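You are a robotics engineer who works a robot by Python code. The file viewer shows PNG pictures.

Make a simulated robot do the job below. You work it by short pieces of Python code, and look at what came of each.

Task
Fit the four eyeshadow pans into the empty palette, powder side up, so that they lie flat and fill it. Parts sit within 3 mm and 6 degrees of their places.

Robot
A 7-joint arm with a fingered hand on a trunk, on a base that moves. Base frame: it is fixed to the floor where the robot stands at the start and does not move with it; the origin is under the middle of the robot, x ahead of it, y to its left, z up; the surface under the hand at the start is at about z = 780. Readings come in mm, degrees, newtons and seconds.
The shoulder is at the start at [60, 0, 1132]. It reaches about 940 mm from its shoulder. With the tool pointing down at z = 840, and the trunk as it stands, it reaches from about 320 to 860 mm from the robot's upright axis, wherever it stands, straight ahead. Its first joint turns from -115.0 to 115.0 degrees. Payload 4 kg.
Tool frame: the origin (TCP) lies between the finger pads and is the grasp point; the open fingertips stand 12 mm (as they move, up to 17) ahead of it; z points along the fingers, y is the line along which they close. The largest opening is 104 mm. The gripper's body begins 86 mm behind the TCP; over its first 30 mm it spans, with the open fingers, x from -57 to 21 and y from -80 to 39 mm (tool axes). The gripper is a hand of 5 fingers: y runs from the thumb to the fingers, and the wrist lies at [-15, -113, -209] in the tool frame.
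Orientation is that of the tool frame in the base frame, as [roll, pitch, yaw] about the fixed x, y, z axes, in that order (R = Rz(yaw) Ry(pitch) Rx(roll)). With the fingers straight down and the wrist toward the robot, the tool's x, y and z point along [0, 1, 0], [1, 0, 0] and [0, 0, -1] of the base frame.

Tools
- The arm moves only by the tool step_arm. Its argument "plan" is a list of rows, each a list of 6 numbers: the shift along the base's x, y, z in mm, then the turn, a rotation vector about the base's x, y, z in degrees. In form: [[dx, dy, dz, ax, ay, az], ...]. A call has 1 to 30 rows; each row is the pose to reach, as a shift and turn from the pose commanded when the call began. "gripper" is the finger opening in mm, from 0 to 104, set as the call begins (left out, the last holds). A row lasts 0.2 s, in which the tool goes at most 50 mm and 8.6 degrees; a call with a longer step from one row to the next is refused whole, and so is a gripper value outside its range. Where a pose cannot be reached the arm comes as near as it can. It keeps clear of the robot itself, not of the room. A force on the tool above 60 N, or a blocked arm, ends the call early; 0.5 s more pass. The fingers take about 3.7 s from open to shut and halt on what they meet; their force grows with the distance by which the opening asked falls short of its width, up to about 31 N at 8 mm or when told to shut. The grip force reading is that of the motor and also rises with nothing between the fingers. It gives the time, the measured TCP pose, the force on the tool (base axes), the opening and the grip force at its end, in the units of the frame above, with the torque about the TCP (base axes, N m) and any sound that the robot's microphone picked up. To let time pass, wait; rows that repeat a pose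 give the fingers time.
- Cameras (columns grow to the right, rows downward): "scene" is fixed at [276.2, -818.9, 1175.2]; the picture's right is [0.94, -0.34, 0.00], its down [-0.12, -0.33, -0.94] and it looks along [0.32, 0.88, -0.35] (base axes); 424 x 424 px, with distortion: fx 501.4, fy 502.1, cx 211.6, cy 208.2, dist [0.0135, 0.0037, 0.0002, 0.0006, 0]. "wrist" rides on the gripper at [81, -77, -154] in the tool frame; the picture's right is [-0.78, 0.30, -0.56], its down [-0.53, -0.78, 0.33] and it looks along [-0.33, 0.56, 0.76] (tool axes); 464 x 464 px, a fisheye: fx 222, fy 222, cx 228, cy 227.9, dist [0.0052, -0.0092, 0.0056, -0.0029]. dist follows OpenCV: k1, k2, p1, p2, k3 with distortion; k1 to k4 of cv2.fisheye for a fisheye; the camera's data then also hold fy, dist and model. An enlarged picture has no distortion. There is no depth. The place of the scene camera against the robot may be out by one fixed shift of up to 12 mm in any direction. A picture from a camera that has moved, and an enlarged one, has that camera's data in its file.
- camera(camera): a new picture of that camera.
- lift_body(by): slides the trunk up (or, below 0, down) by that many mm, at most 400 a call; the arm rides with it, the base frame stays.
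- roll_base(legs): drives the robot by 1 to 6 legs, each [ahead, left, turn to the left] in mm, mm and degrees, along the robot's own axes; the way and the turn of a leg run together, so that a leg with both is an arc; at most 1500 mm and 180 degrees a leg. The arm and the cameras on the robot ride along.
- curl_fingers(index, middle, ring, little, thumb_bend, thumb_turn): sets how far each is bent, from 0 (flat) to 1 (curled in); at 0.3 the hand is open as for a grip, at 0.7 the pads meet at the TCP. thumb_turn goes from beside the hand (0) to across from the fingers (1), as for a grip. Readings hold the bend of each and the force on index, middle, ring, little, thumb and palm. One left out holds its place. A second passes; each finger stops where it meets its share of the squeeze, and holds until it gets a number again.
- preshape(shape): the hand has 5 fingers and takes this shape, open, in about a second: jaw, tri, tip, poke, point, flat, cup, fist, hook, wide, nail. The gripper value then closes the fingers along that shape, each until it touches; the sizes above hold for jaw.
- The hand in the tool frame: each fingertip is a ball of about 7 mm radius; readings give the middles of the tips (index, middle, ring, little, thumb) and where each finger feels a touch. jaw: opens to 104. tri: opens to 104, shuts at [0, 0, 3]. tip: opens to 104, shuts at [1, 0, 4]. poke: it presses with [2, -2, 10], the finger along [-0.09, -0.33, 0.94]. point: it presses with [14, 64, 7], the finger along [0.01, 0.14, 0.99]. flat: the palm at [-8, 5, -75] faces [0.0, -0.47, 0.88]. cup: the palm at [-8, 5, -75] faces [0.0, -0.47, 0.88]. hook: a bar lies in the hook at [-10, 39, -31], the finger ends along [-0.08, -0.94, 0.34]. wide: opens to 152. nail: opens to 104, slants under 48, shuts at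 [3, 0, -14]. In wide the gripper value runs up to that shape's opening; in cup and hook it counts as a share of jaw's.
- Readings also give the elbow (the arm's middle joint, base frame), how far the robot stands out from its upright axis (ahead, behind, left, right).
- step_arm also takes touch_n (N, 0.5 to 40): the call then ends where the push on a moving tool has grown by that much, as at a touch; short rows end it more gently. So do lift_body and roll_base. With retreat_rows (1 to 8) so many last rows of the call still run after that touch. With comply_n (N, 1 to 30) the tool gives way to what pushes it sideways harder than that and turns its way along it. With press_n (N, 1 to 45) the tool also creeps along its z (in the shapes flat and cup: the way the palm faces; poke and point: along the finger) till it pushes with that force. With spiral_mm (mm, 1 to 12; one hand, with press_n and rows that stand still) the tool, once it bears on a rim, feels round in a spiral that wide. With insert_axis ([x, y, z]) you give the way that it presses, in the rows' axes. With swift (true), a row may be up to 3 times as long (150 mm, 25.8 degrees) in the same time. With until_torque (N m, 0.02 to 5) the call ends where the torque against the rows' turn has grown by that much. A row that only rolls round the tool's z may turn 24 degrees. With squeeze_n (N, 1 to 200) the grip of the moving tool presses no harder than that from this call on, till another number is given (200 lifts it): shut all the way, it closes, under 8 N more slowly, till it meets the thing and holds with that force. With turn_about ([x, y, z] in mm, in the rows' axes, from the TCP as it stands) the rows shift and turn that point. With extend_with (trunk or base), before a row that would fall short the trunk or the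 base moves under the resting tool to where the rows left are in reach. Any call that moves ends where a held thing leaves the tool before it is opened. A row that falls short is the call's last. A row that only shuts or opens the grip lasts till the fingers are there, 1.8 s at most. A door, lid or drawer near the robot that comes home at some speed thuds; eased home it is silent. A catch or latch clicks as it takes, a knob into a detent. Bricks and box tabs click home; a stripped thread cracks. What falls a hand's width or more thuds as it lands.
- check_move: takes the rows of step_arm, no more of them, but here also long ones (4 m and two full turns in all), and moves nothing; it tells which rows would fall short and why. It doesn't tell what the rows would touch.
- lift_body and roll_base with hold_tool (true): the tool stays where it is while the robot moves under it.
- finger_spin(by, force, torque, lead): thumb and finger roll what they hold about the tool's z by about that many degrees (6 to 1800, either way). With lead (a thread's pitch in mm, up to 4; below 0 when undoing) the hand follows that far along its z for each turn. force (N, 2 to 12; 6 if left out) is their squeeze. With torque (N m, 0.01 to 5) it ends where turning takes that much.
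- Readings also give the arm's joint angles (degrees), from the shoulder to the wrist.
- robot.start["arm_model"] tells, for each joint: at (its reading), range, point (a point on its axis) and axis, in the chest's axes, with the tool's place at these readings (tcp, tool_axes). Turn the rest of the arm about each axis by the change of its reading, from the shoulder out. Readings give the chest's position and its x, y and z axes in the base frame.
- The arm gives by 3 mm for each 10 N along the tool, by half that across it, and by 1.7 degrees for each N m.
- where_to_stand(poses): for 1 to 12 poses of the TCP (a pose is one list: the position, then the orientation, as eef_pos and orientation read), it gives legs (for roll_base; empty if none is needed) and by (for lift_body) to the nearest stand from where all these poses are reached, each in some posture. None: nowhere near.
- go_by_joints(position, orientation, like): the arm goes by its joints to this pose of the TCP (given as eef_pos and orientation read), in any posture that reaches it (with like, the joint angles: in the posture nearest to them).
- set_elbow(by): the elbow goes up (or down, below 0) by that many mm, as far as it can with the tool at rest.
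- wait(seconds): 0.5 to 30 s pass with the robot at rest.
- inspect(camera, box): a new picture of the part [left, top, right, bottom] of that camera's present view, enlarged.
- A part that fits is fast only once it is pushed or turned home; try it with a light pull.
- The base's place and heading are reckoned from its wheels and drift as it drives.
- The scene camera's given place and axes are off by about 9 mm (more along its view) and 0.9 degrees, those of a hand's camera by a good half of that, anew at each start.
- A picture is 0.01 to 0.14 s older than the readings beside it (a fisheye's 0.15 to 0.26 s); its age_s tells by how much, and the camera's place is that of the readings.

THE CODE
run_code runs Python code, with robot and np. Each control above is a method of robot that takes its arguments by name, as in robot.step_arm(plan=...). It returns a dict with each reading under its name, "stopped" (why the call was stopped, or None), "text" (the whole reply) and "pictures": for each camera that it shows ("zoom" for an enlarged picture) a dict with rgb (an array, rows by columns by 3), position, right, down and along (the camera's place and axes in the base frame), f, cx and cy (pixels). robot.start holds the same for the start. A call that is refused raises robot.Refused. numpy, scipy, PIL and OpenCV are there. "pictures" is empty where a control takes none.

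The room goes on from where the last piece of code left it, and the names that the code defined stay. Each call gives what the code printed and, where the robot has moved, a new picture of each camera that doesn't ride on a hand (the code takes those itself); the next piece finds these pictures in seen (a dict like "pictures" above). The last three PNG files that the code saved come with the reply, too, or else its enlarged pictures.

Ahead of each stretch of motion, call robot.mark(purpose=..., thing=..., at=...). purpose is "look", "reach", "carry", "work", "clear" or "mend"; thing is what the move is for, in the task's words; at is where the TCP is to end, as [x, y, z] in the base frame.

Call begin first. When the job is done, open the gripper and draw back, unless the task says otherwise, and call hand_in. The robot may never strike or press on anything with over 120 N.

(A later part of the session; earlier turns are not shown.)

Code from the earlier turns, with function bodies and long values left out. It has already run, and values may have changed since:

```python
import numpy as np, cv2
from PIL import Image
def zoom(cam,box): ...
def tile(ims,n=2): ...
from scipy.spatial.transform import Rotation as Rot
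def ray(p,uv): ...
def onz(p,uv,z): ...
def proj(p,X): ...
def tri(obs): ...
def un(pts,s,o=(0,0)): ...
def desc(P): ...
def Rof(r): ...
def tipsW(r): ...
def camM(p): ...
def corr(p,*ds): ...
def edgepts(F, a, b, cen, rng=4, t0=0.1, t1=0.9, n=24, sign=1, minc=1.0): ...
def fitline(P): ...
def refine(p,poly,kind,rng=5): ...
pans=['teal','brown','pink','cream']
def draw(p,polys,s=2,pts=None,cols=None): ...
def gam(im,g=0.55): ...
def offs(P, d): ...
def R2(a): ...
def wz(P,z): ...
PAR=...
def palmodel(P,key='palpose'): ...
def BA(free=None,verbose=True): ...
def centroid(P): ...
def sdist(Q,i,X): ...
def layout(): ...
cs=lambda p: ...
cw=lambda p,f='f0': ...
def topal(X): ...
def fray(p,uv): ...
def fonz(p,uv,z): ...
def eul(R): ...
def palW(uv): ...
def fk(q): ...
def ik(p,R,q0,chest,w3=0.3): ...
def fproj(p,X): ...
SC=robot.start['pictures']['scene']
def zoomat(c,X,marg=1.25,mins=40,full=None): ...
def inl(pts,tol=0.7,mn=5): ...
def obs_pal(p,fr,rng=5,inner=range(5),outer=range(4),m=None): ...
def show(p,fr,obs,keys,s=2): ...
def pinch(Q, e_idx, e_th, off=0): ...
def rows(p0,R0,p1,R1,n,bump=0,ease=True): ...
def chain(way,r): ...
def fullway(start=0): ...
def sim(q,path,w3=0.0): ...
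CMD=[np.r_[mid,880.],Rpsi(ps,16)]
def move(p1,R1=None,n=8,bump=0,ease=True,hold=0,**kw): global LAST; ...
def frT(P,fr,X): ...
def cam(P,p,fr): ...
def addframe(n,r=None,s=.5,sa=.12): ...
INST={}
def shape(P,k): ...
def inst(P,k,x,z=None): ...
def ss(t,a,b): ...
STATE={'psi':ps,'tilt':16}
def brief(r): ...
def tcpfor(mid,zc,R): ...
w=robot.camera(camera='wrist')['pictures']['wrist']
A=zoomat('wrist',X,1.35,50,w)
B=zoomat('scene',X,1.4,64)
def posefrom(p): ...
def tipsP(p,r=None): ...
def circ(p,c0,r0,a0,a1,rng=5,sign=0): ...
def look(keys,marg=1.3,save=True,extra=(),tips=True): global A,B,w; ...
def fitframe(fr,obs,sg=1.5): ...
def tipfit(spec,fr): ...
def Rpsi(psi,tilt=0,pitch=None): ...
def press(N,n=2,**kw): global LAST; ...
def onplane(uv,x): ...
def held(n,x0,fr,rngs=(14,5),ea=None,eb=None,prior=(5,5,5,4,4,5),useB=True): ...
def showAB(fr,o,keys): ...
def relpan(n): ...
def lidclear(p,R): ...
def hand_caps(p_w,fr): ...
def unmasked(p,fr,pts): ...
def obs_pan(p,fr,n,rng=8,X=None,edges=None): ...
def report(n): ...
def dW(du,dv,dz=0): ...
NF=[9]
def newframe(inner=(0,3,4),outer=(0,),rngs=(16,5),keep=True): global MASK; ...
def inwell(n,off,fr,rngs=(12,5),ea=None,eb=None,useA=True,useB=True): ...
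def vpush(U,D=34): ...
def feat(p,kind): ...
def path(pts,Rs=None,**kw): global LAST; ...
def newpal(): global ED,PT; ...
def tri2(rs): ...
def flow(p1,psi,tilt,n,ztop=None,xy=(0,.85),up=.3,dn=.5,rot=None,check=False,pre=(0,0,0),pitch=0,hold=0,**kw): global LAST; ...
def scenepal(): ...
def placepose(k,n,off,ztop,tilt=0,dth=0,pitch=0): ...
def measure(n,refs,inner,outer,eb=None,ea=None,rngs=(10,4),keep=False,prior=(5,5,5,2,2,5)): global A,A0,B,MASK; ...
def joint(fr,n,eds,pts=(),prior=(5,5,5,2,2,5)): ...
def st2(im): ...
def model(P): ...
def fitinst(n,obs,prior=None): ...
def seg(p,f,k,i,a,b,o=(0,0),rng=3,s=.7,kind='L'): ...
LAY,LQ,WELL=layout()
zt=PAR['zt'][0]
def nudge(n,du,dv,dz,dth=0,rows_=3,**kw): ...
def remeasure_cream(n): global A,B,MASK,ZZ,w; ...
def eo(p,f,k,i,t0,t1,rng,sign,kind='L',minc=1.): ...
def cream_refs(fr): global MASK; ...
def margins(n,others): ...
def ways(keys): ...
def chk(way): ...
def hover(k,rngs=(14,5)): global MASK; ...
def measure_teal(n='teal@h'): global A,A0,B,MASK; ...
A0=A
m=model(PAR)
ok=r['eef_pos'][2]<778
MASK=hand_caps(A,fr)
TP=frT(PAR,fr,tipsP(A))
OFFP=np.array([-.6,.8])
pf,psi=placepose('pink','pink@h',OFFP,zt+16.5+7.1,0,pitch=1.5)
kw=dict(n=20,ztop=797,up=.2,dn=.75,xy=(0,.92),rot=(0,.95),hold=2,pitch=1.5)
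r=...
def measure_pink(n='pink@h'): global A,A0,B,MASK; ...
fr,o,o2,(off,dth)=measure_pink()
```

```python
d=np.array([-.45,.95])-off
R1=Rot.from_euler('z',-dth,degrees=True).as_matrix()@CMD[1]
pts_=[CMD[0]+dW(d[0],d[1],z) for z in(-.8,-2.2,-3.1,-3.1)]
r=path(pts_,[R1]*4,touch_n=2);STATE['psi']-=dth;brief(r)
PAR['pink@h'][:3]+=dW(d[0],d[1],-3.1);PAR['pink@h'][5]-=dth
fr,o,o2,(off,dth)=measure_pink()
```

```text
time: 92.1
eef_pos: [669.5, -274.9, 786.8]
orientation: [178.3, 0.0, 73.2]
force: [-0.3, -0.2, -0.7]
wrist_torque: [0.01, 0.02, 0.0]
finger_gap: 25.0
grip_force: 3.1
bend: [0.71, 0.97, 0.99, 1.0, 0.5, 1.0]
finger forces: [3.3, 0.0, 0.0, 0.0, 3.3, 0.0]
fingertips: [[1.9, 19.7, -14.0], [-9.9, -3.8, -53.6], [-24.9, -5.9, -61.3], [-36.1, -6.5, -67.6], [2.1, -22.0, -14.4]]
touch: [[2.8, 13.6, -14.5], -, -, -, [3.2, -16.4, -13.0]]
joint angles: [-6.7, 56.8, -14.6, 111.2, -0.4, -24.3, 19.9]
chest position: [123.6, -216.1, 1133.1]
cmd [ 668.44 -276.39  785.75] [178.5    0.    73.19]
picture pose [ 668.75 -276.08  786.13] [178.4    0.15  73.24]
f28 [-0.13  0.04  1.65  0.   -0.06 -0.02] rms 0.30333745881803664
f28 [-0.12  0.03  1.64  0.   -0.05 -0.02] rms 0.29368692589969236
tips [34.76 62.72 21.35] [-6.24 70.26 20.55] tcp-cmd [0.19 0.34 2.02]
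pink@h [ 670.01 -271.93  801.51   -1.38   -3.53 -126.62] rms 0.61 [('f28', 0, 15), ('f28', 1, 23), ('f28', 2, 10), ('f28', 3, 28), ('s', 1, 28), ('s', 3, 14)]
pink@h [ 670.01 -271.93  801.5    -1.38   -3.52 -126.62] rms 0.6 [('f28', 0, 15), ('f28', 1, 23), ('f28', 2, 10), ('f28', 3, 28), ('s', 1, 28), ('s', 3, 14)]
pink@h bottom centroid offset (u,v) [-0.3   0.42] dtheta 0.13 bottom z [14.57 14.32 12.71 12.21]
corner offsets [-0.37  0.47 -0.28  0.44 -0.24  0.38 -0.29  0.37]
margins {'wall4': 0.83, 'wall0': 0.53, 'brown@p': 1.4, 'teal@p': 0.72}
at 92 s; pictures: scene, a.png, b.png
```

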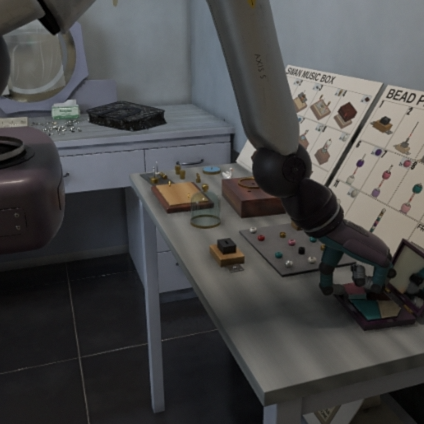

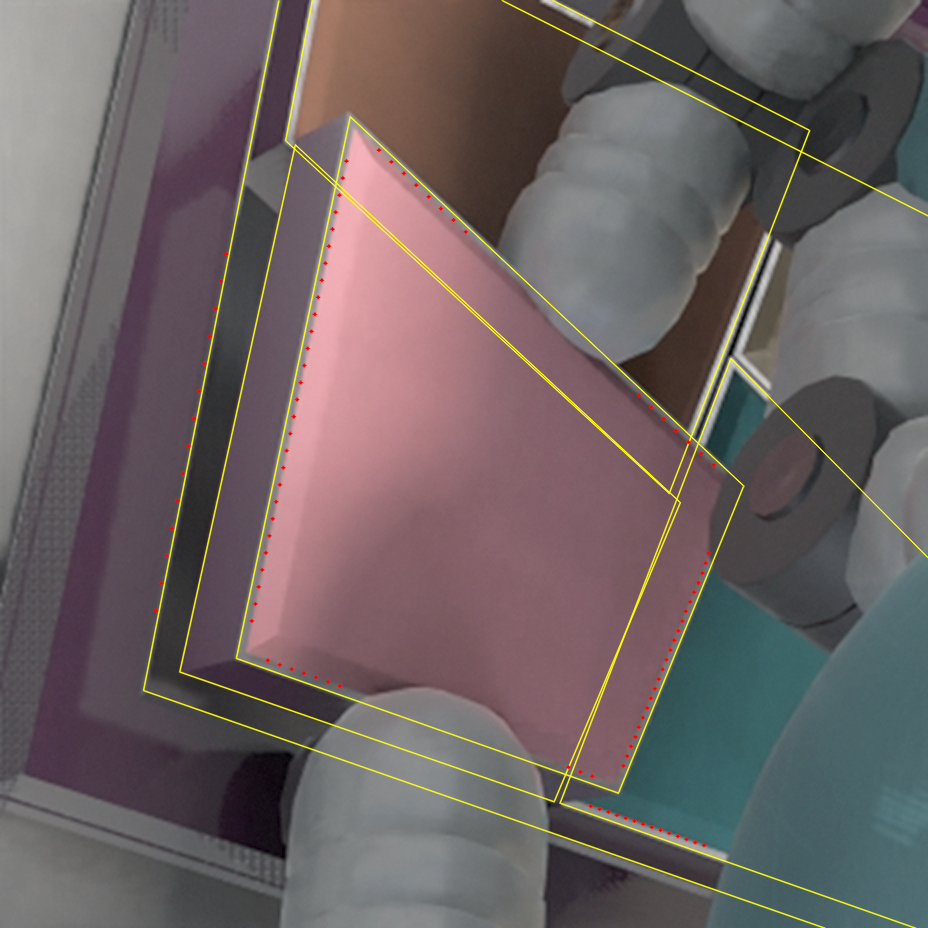

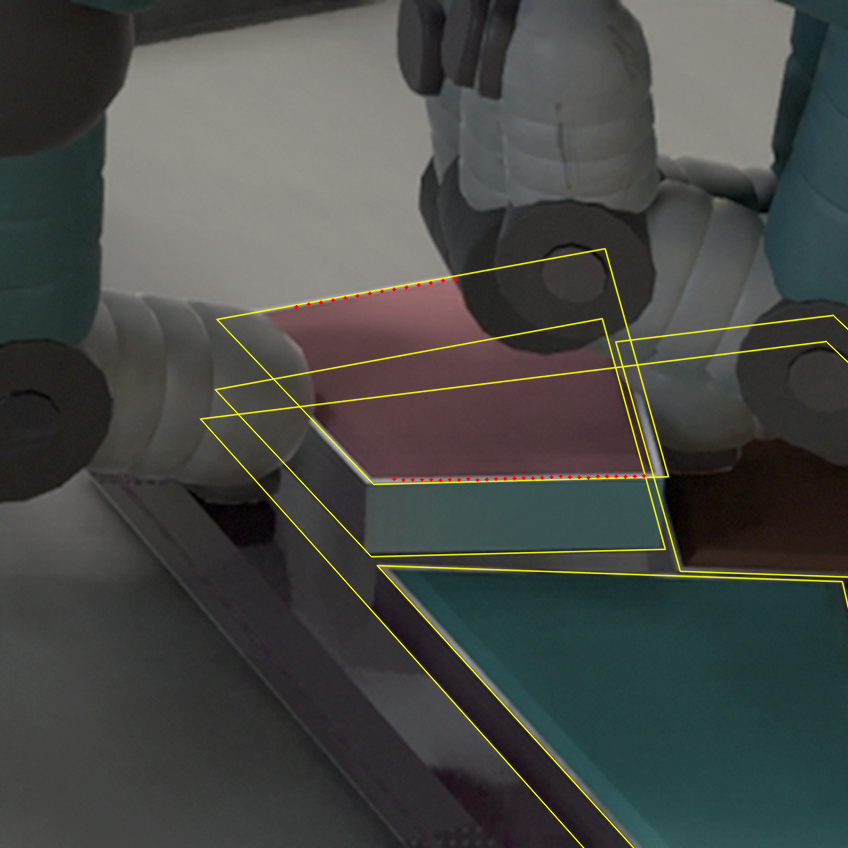

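```python
robot.mark(purpose='clear',thing='pink eyeshadow pan',at=CMD[0].tolist())
r=move(CMD[0],n=1,gripper=35);brief(r)
look(['wall'],marg=1.25,extra=['outer'])
```

```text
time: 93.6
eef_pos: [669.6, -275.0, 786.8]
orientation: [178.3, 0.0, 73.2]
force: [-0.1, 0.6, 0.0]
mean force: [-0.3, -0.15, 0.01]
wrist_torque: [-0.04, -0.02, -0.01]
finger_gap: 35.0
grip_force: 0.1
bend: [0.68, 0.94, 0.96, 0.97, 0.46, 1.0]
finger forces: [0.1, 0.0, 0.0, 0.1, 0.0, 0.1]
fingertips: [[2.2, 24.7, -14.1], [-9.4, -4.2, -49.0], [-25.5, -5.9, -58.1], [-37.0, -7.9, -64.3], [2.5, -26.5, -13.7]]
joint angles: [-6.7, 56.8, -14.6, 111.1, -0.4, -24.3, 19.9]
chest position: [123.6, -216.1, 1133.1]
cmd [ 668.44 -276.39  785.75] [178.5    0.    73.19]
picture pose [ 668.83 -276.18  786.15] [178.37   0.14  73.24]
at 94 s; pictures: scene, a.png, b.png
```

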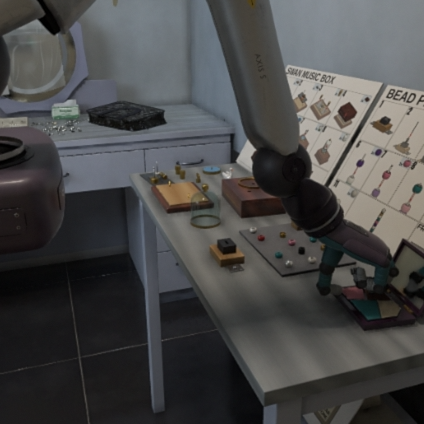

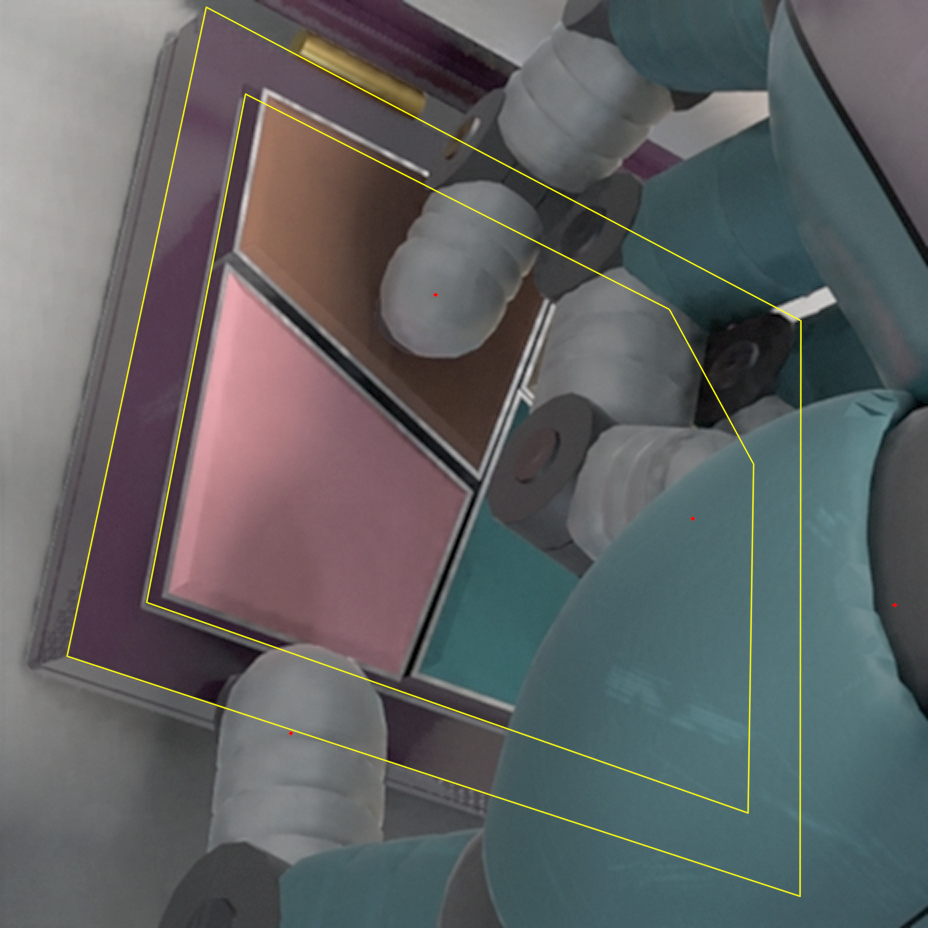

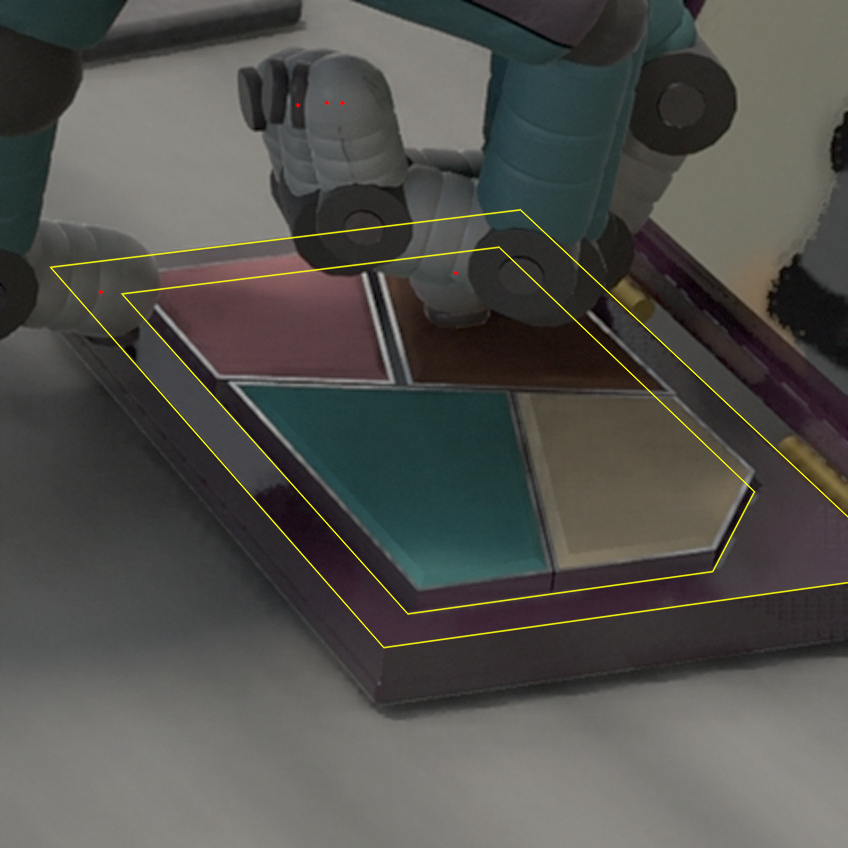

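```python
INST.pop('pink@h');PAR.pop('pink@h')
robot.mark(purpose='clear',thing='palette',at=[585.,-285.,900.])
r=move(CMD[0]+[-8,0,28],n=3,ease=False)
r=flow([585,-285,900],-10,0,10,ztop=900,up=1,dn=.99,xy=(0,1),gripper=104,hold=2);brief(r)
MASK=[]
look(['outer'],marg=1.1,tips=False,save=False)
fr='f%d'%NF[0];NF[0]+=1;addframe(fr,s=1,sa=.2)
P1,P2=scenepal()
for k in pans:
    n=k+'@e';INST[n]=(k,'free');PAR[n]=np.r_[palW(LAY[k][:2]+{'pink':[-.8,.6],'teal':[0,-.5],'brown':[.9,0],'cream':[.6,-.5]}[k]),zt+12.28,0,0,LAY[k][2]+PAR['palpose'][2]]
MASK=hand_caps(A,fr)
for rng in(8,3):
    o=sum([obs_pan(A,fr,k+'@e',rng) for k in pans],[]);fitframe(fr,o)
for k in pans:
    n=k+'@e';oo=obs_pan(A,fr,n,3)+obs_pan(P2,'s',n,3)+obs_pan(P1,'s',n,3);fitinst(n,oo,(5,5,5,4,4,5));report(n)
Image.fromarray(gam(draw(A,[]),.8)).save('a.png');Image.fromarray(gam(draw(B,[]),.8)).save('b.png')
s1=robot.camera(camera='scene')['pictures']['scene']
Image.fromarray(np.hstack([draw(SC,[]),draw(s1,[])])).save('c.png')
```

```text
time: 97.2
eef_pos: [586.6, -284.4, 901.5]
orientation: [179.7, 0.1, 79.9]
force: [0.4, 0.0, -0.4]
mean force: [-0.36, -0.36, -0.23]
wrist_torque: [-0.05, -0.01, 0.0]
finger_gap: 92.1
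grip_force: 0.0
bend: [0.31, 0.93, 0.95, 0.96, 0.33, 0.97]
finger forces: [0.1, 0.0, 0.1, 0.1, 0.1, 0.0]
fingertips: [[0.0, 58.2, 1.8], [-9.2, -3.5, -47.2], [-25.4, -6.5, -55.2], [-35.7, -8.7, -60.4], [0.6, -60.8, 1.8]]
joint angles: [2.7, 30.2, -10.4, 129.9, -16.3, -17.7, 17.4]
chest position: [122.4, -215.4, 1135.2]
cmd [ 585. -285.  900.] [180.   0.  80.]
picture pose [ 586.31 -284.28  902.64] [179.85   0.38  79.65]
f29 [-0.51 -1.27 -1.84  0.28 -0.2   0.2 ] rms 0.4819721833131971
f29 [-0.51 -1.24 -1.82  0.28 -0.2   0.19] rms 0.4691468601827076
teal@e [ 664.3  -313.07  793.32    0.11    0.06  170.57] rms 0.21 [('f29', 0, 28), ('f29', 1, 28), ('f29', 2, 28), ('f29', 3, 28), ('s', 0, 28), ('s', 1, 28), ('s', 2, 28), ('s', 3, 28), ('s', 0, 28), ('s', 1, 28), ('s', 2, 28), ('s', 3, 28)]
teal@e bottom centroid offset (u,v) [ 0.17 -0.53] dtheta 0.24 bottom z [5.23 5.25 5.35 5.28]
corner offsets [ 0.28 -0.51  0.28 -0.59  0.06 -0.59  0.1  -0.43]
brown@e [ 698.99 -283.17  793.42    0.03    0.05   42.04] rms 0.19 [('f29', 0, 28), ('f29', 1, 28), ('f29', 2, 28), ('f29', 3, 28), ('s', 0, 28), ('s', 1, 28), ('s', 2, 28), ('s', 3, 19), ('s', 0, 28), ('s', 1, 28), ('s', 2, 25), ('s', 3, 25)]
brown@e bottom centroid offset (u,v) [0.76 0.02] dtheta -0.05 bottom z [5.4  5.4  5.38 5.36]
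corner offsets [0.74 0.04 0.78 0.03 0.78 0.01 0.74 0.01]
pink@e [ 669.83 -271.64  793.4     0.09   -0.19 -126.9 ] rms 0.1 [('f29', 0, 28), ('f29', 1, 28), ('f29', 2, 28), ('f29', 3, 28), ('s', 0, 28), ('s', 1, 28), ('s', 2, 12), ('s', 3, 22), ('s', 0, 28), ('s', 1, 28), ('s', 2, 28), ('s', 3, 28)]
pink@e bottom centroid offset (u,v) [-0.94  0.82] dtheta -0.16 bottom z [5.46 5.35 5.29 5.34]
corner offsets [-0.9   0.76 -1.    0.8  -0.98  0.87 -0.9   0.87]
cream@e [ 690.7  -323.55  793.28    0.22    0.09 -138.06] rms 0.27 [('f29', 0, 28), ('f29', 1, 28), ('f29', 2, 28), ('f29', 3, 28), ('f29', 4, 28), ('s', 0, 28), ('s', 1, 28), ('s', 2, 28), ('s', 3, 28), ('s', 4, 28), ('s', 2, 17), ('s', 3, 28), ('s', 4, 24)]
cream@e bottom centroid offset (u,v) [ 0.55 -0.53] dtheta 0.38 bottom z [5.27 5.2  5.17 5.22 5.34]
corner offsets [ 0.45 -0.41  0.58 -0.41  0.68 -0.52  0.68 -0.67  0.4  -0.55]
at 100 s; pictures: scene, a.png, b.png, c.png
```

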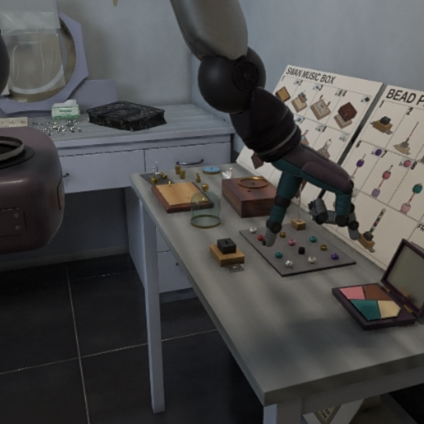

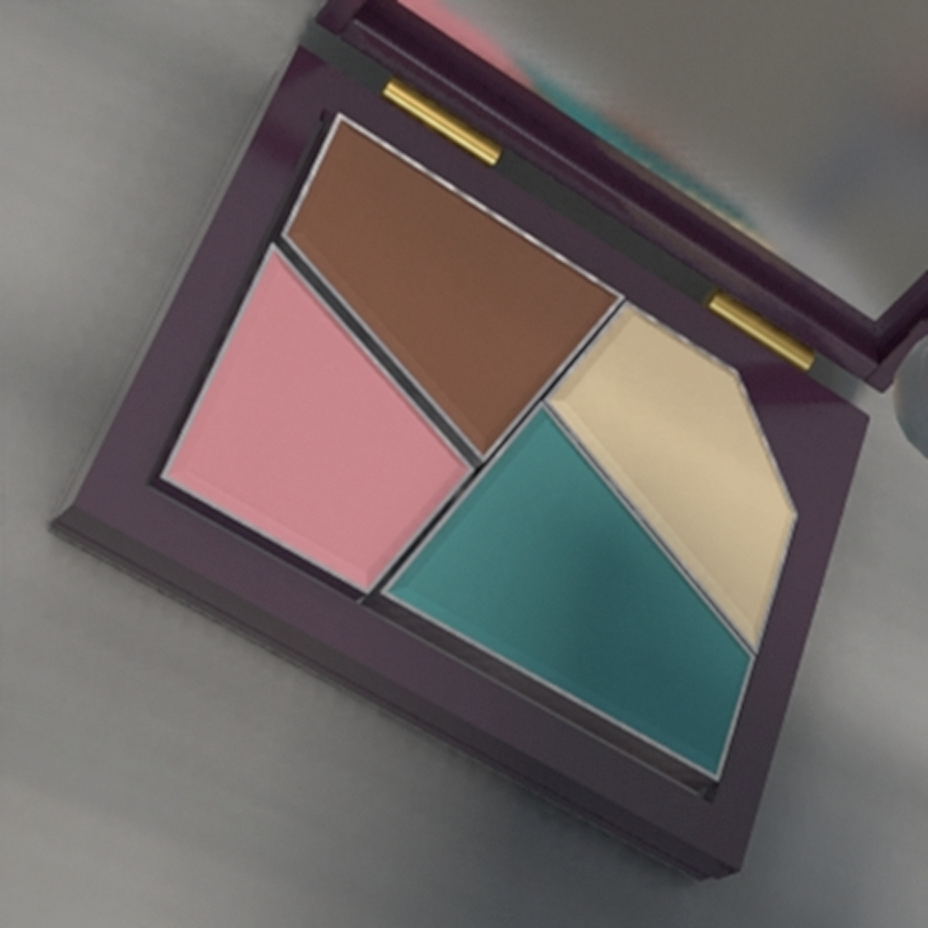

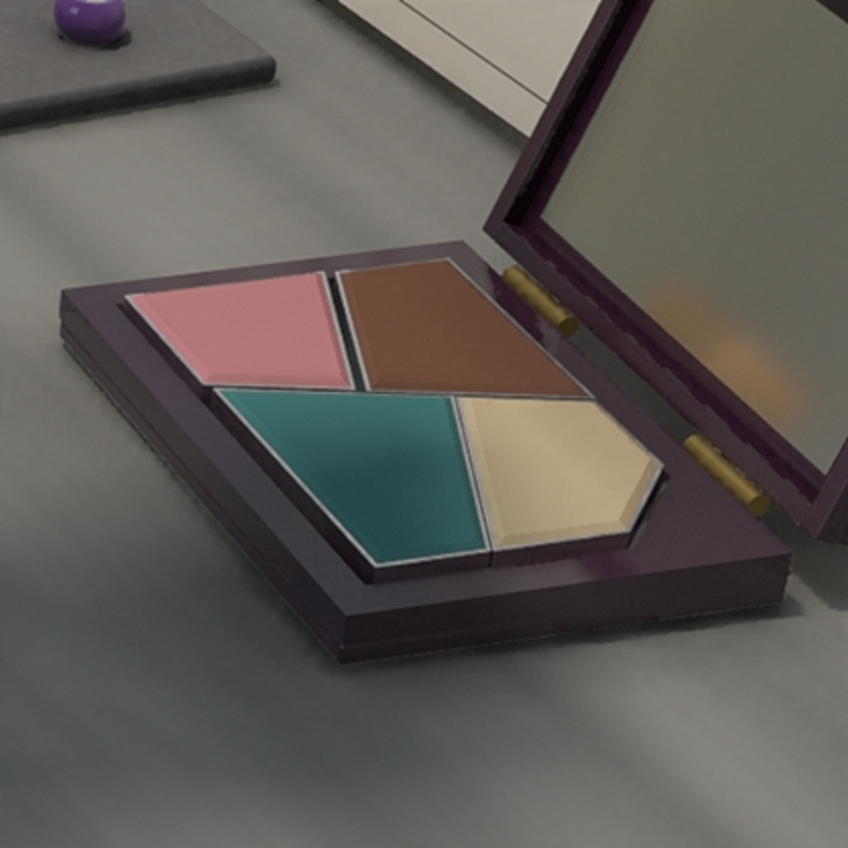

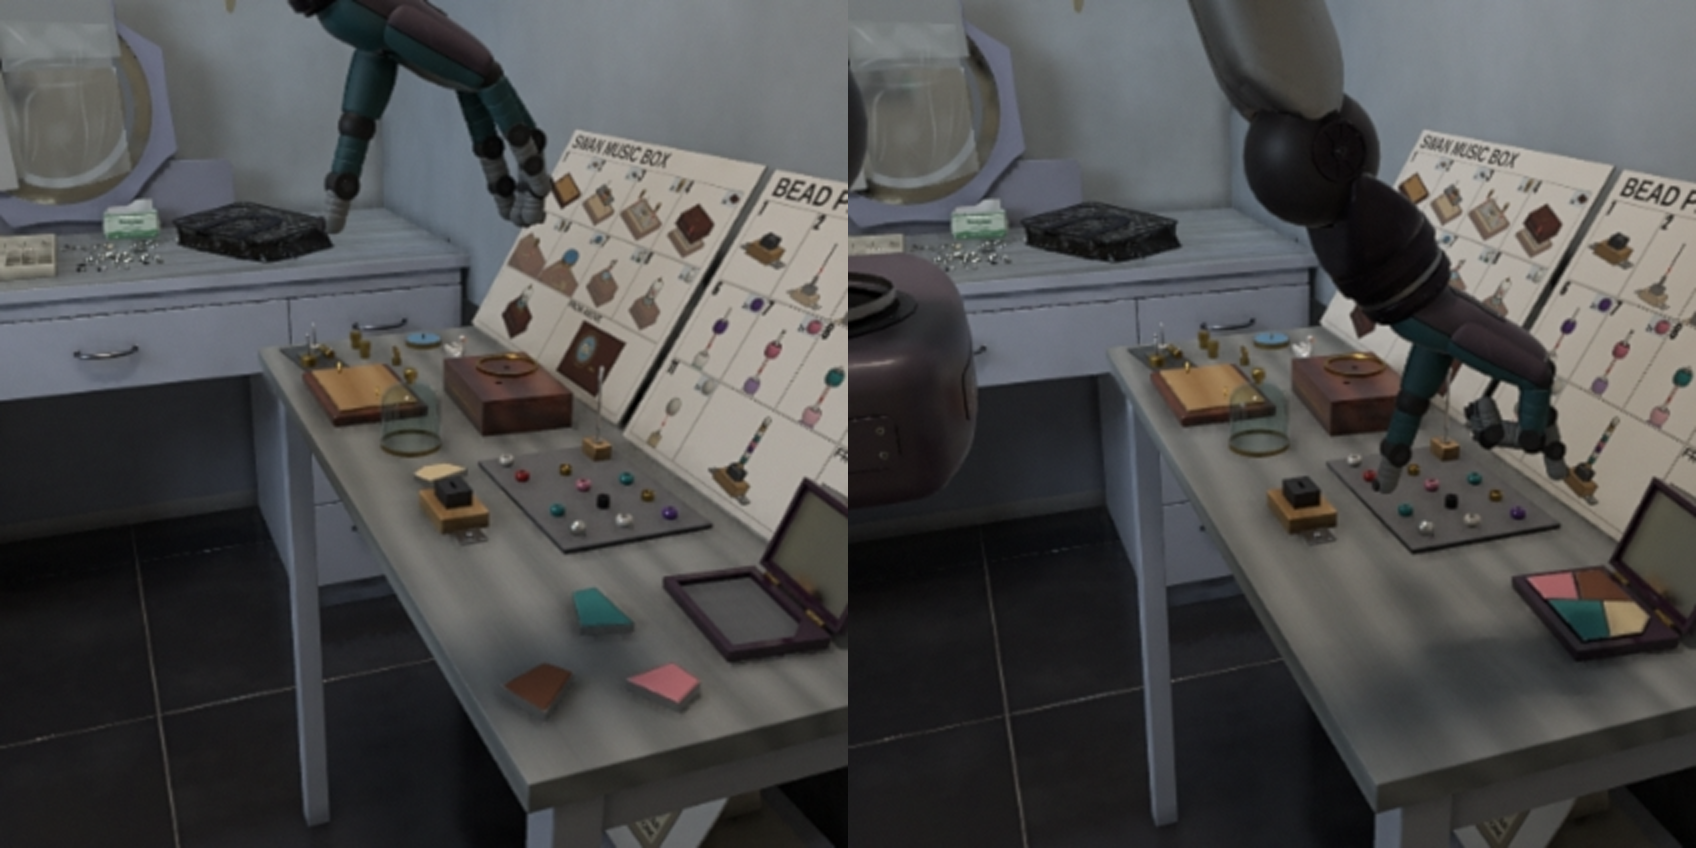

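Request:
hand_in()

```text
Handed in.
```

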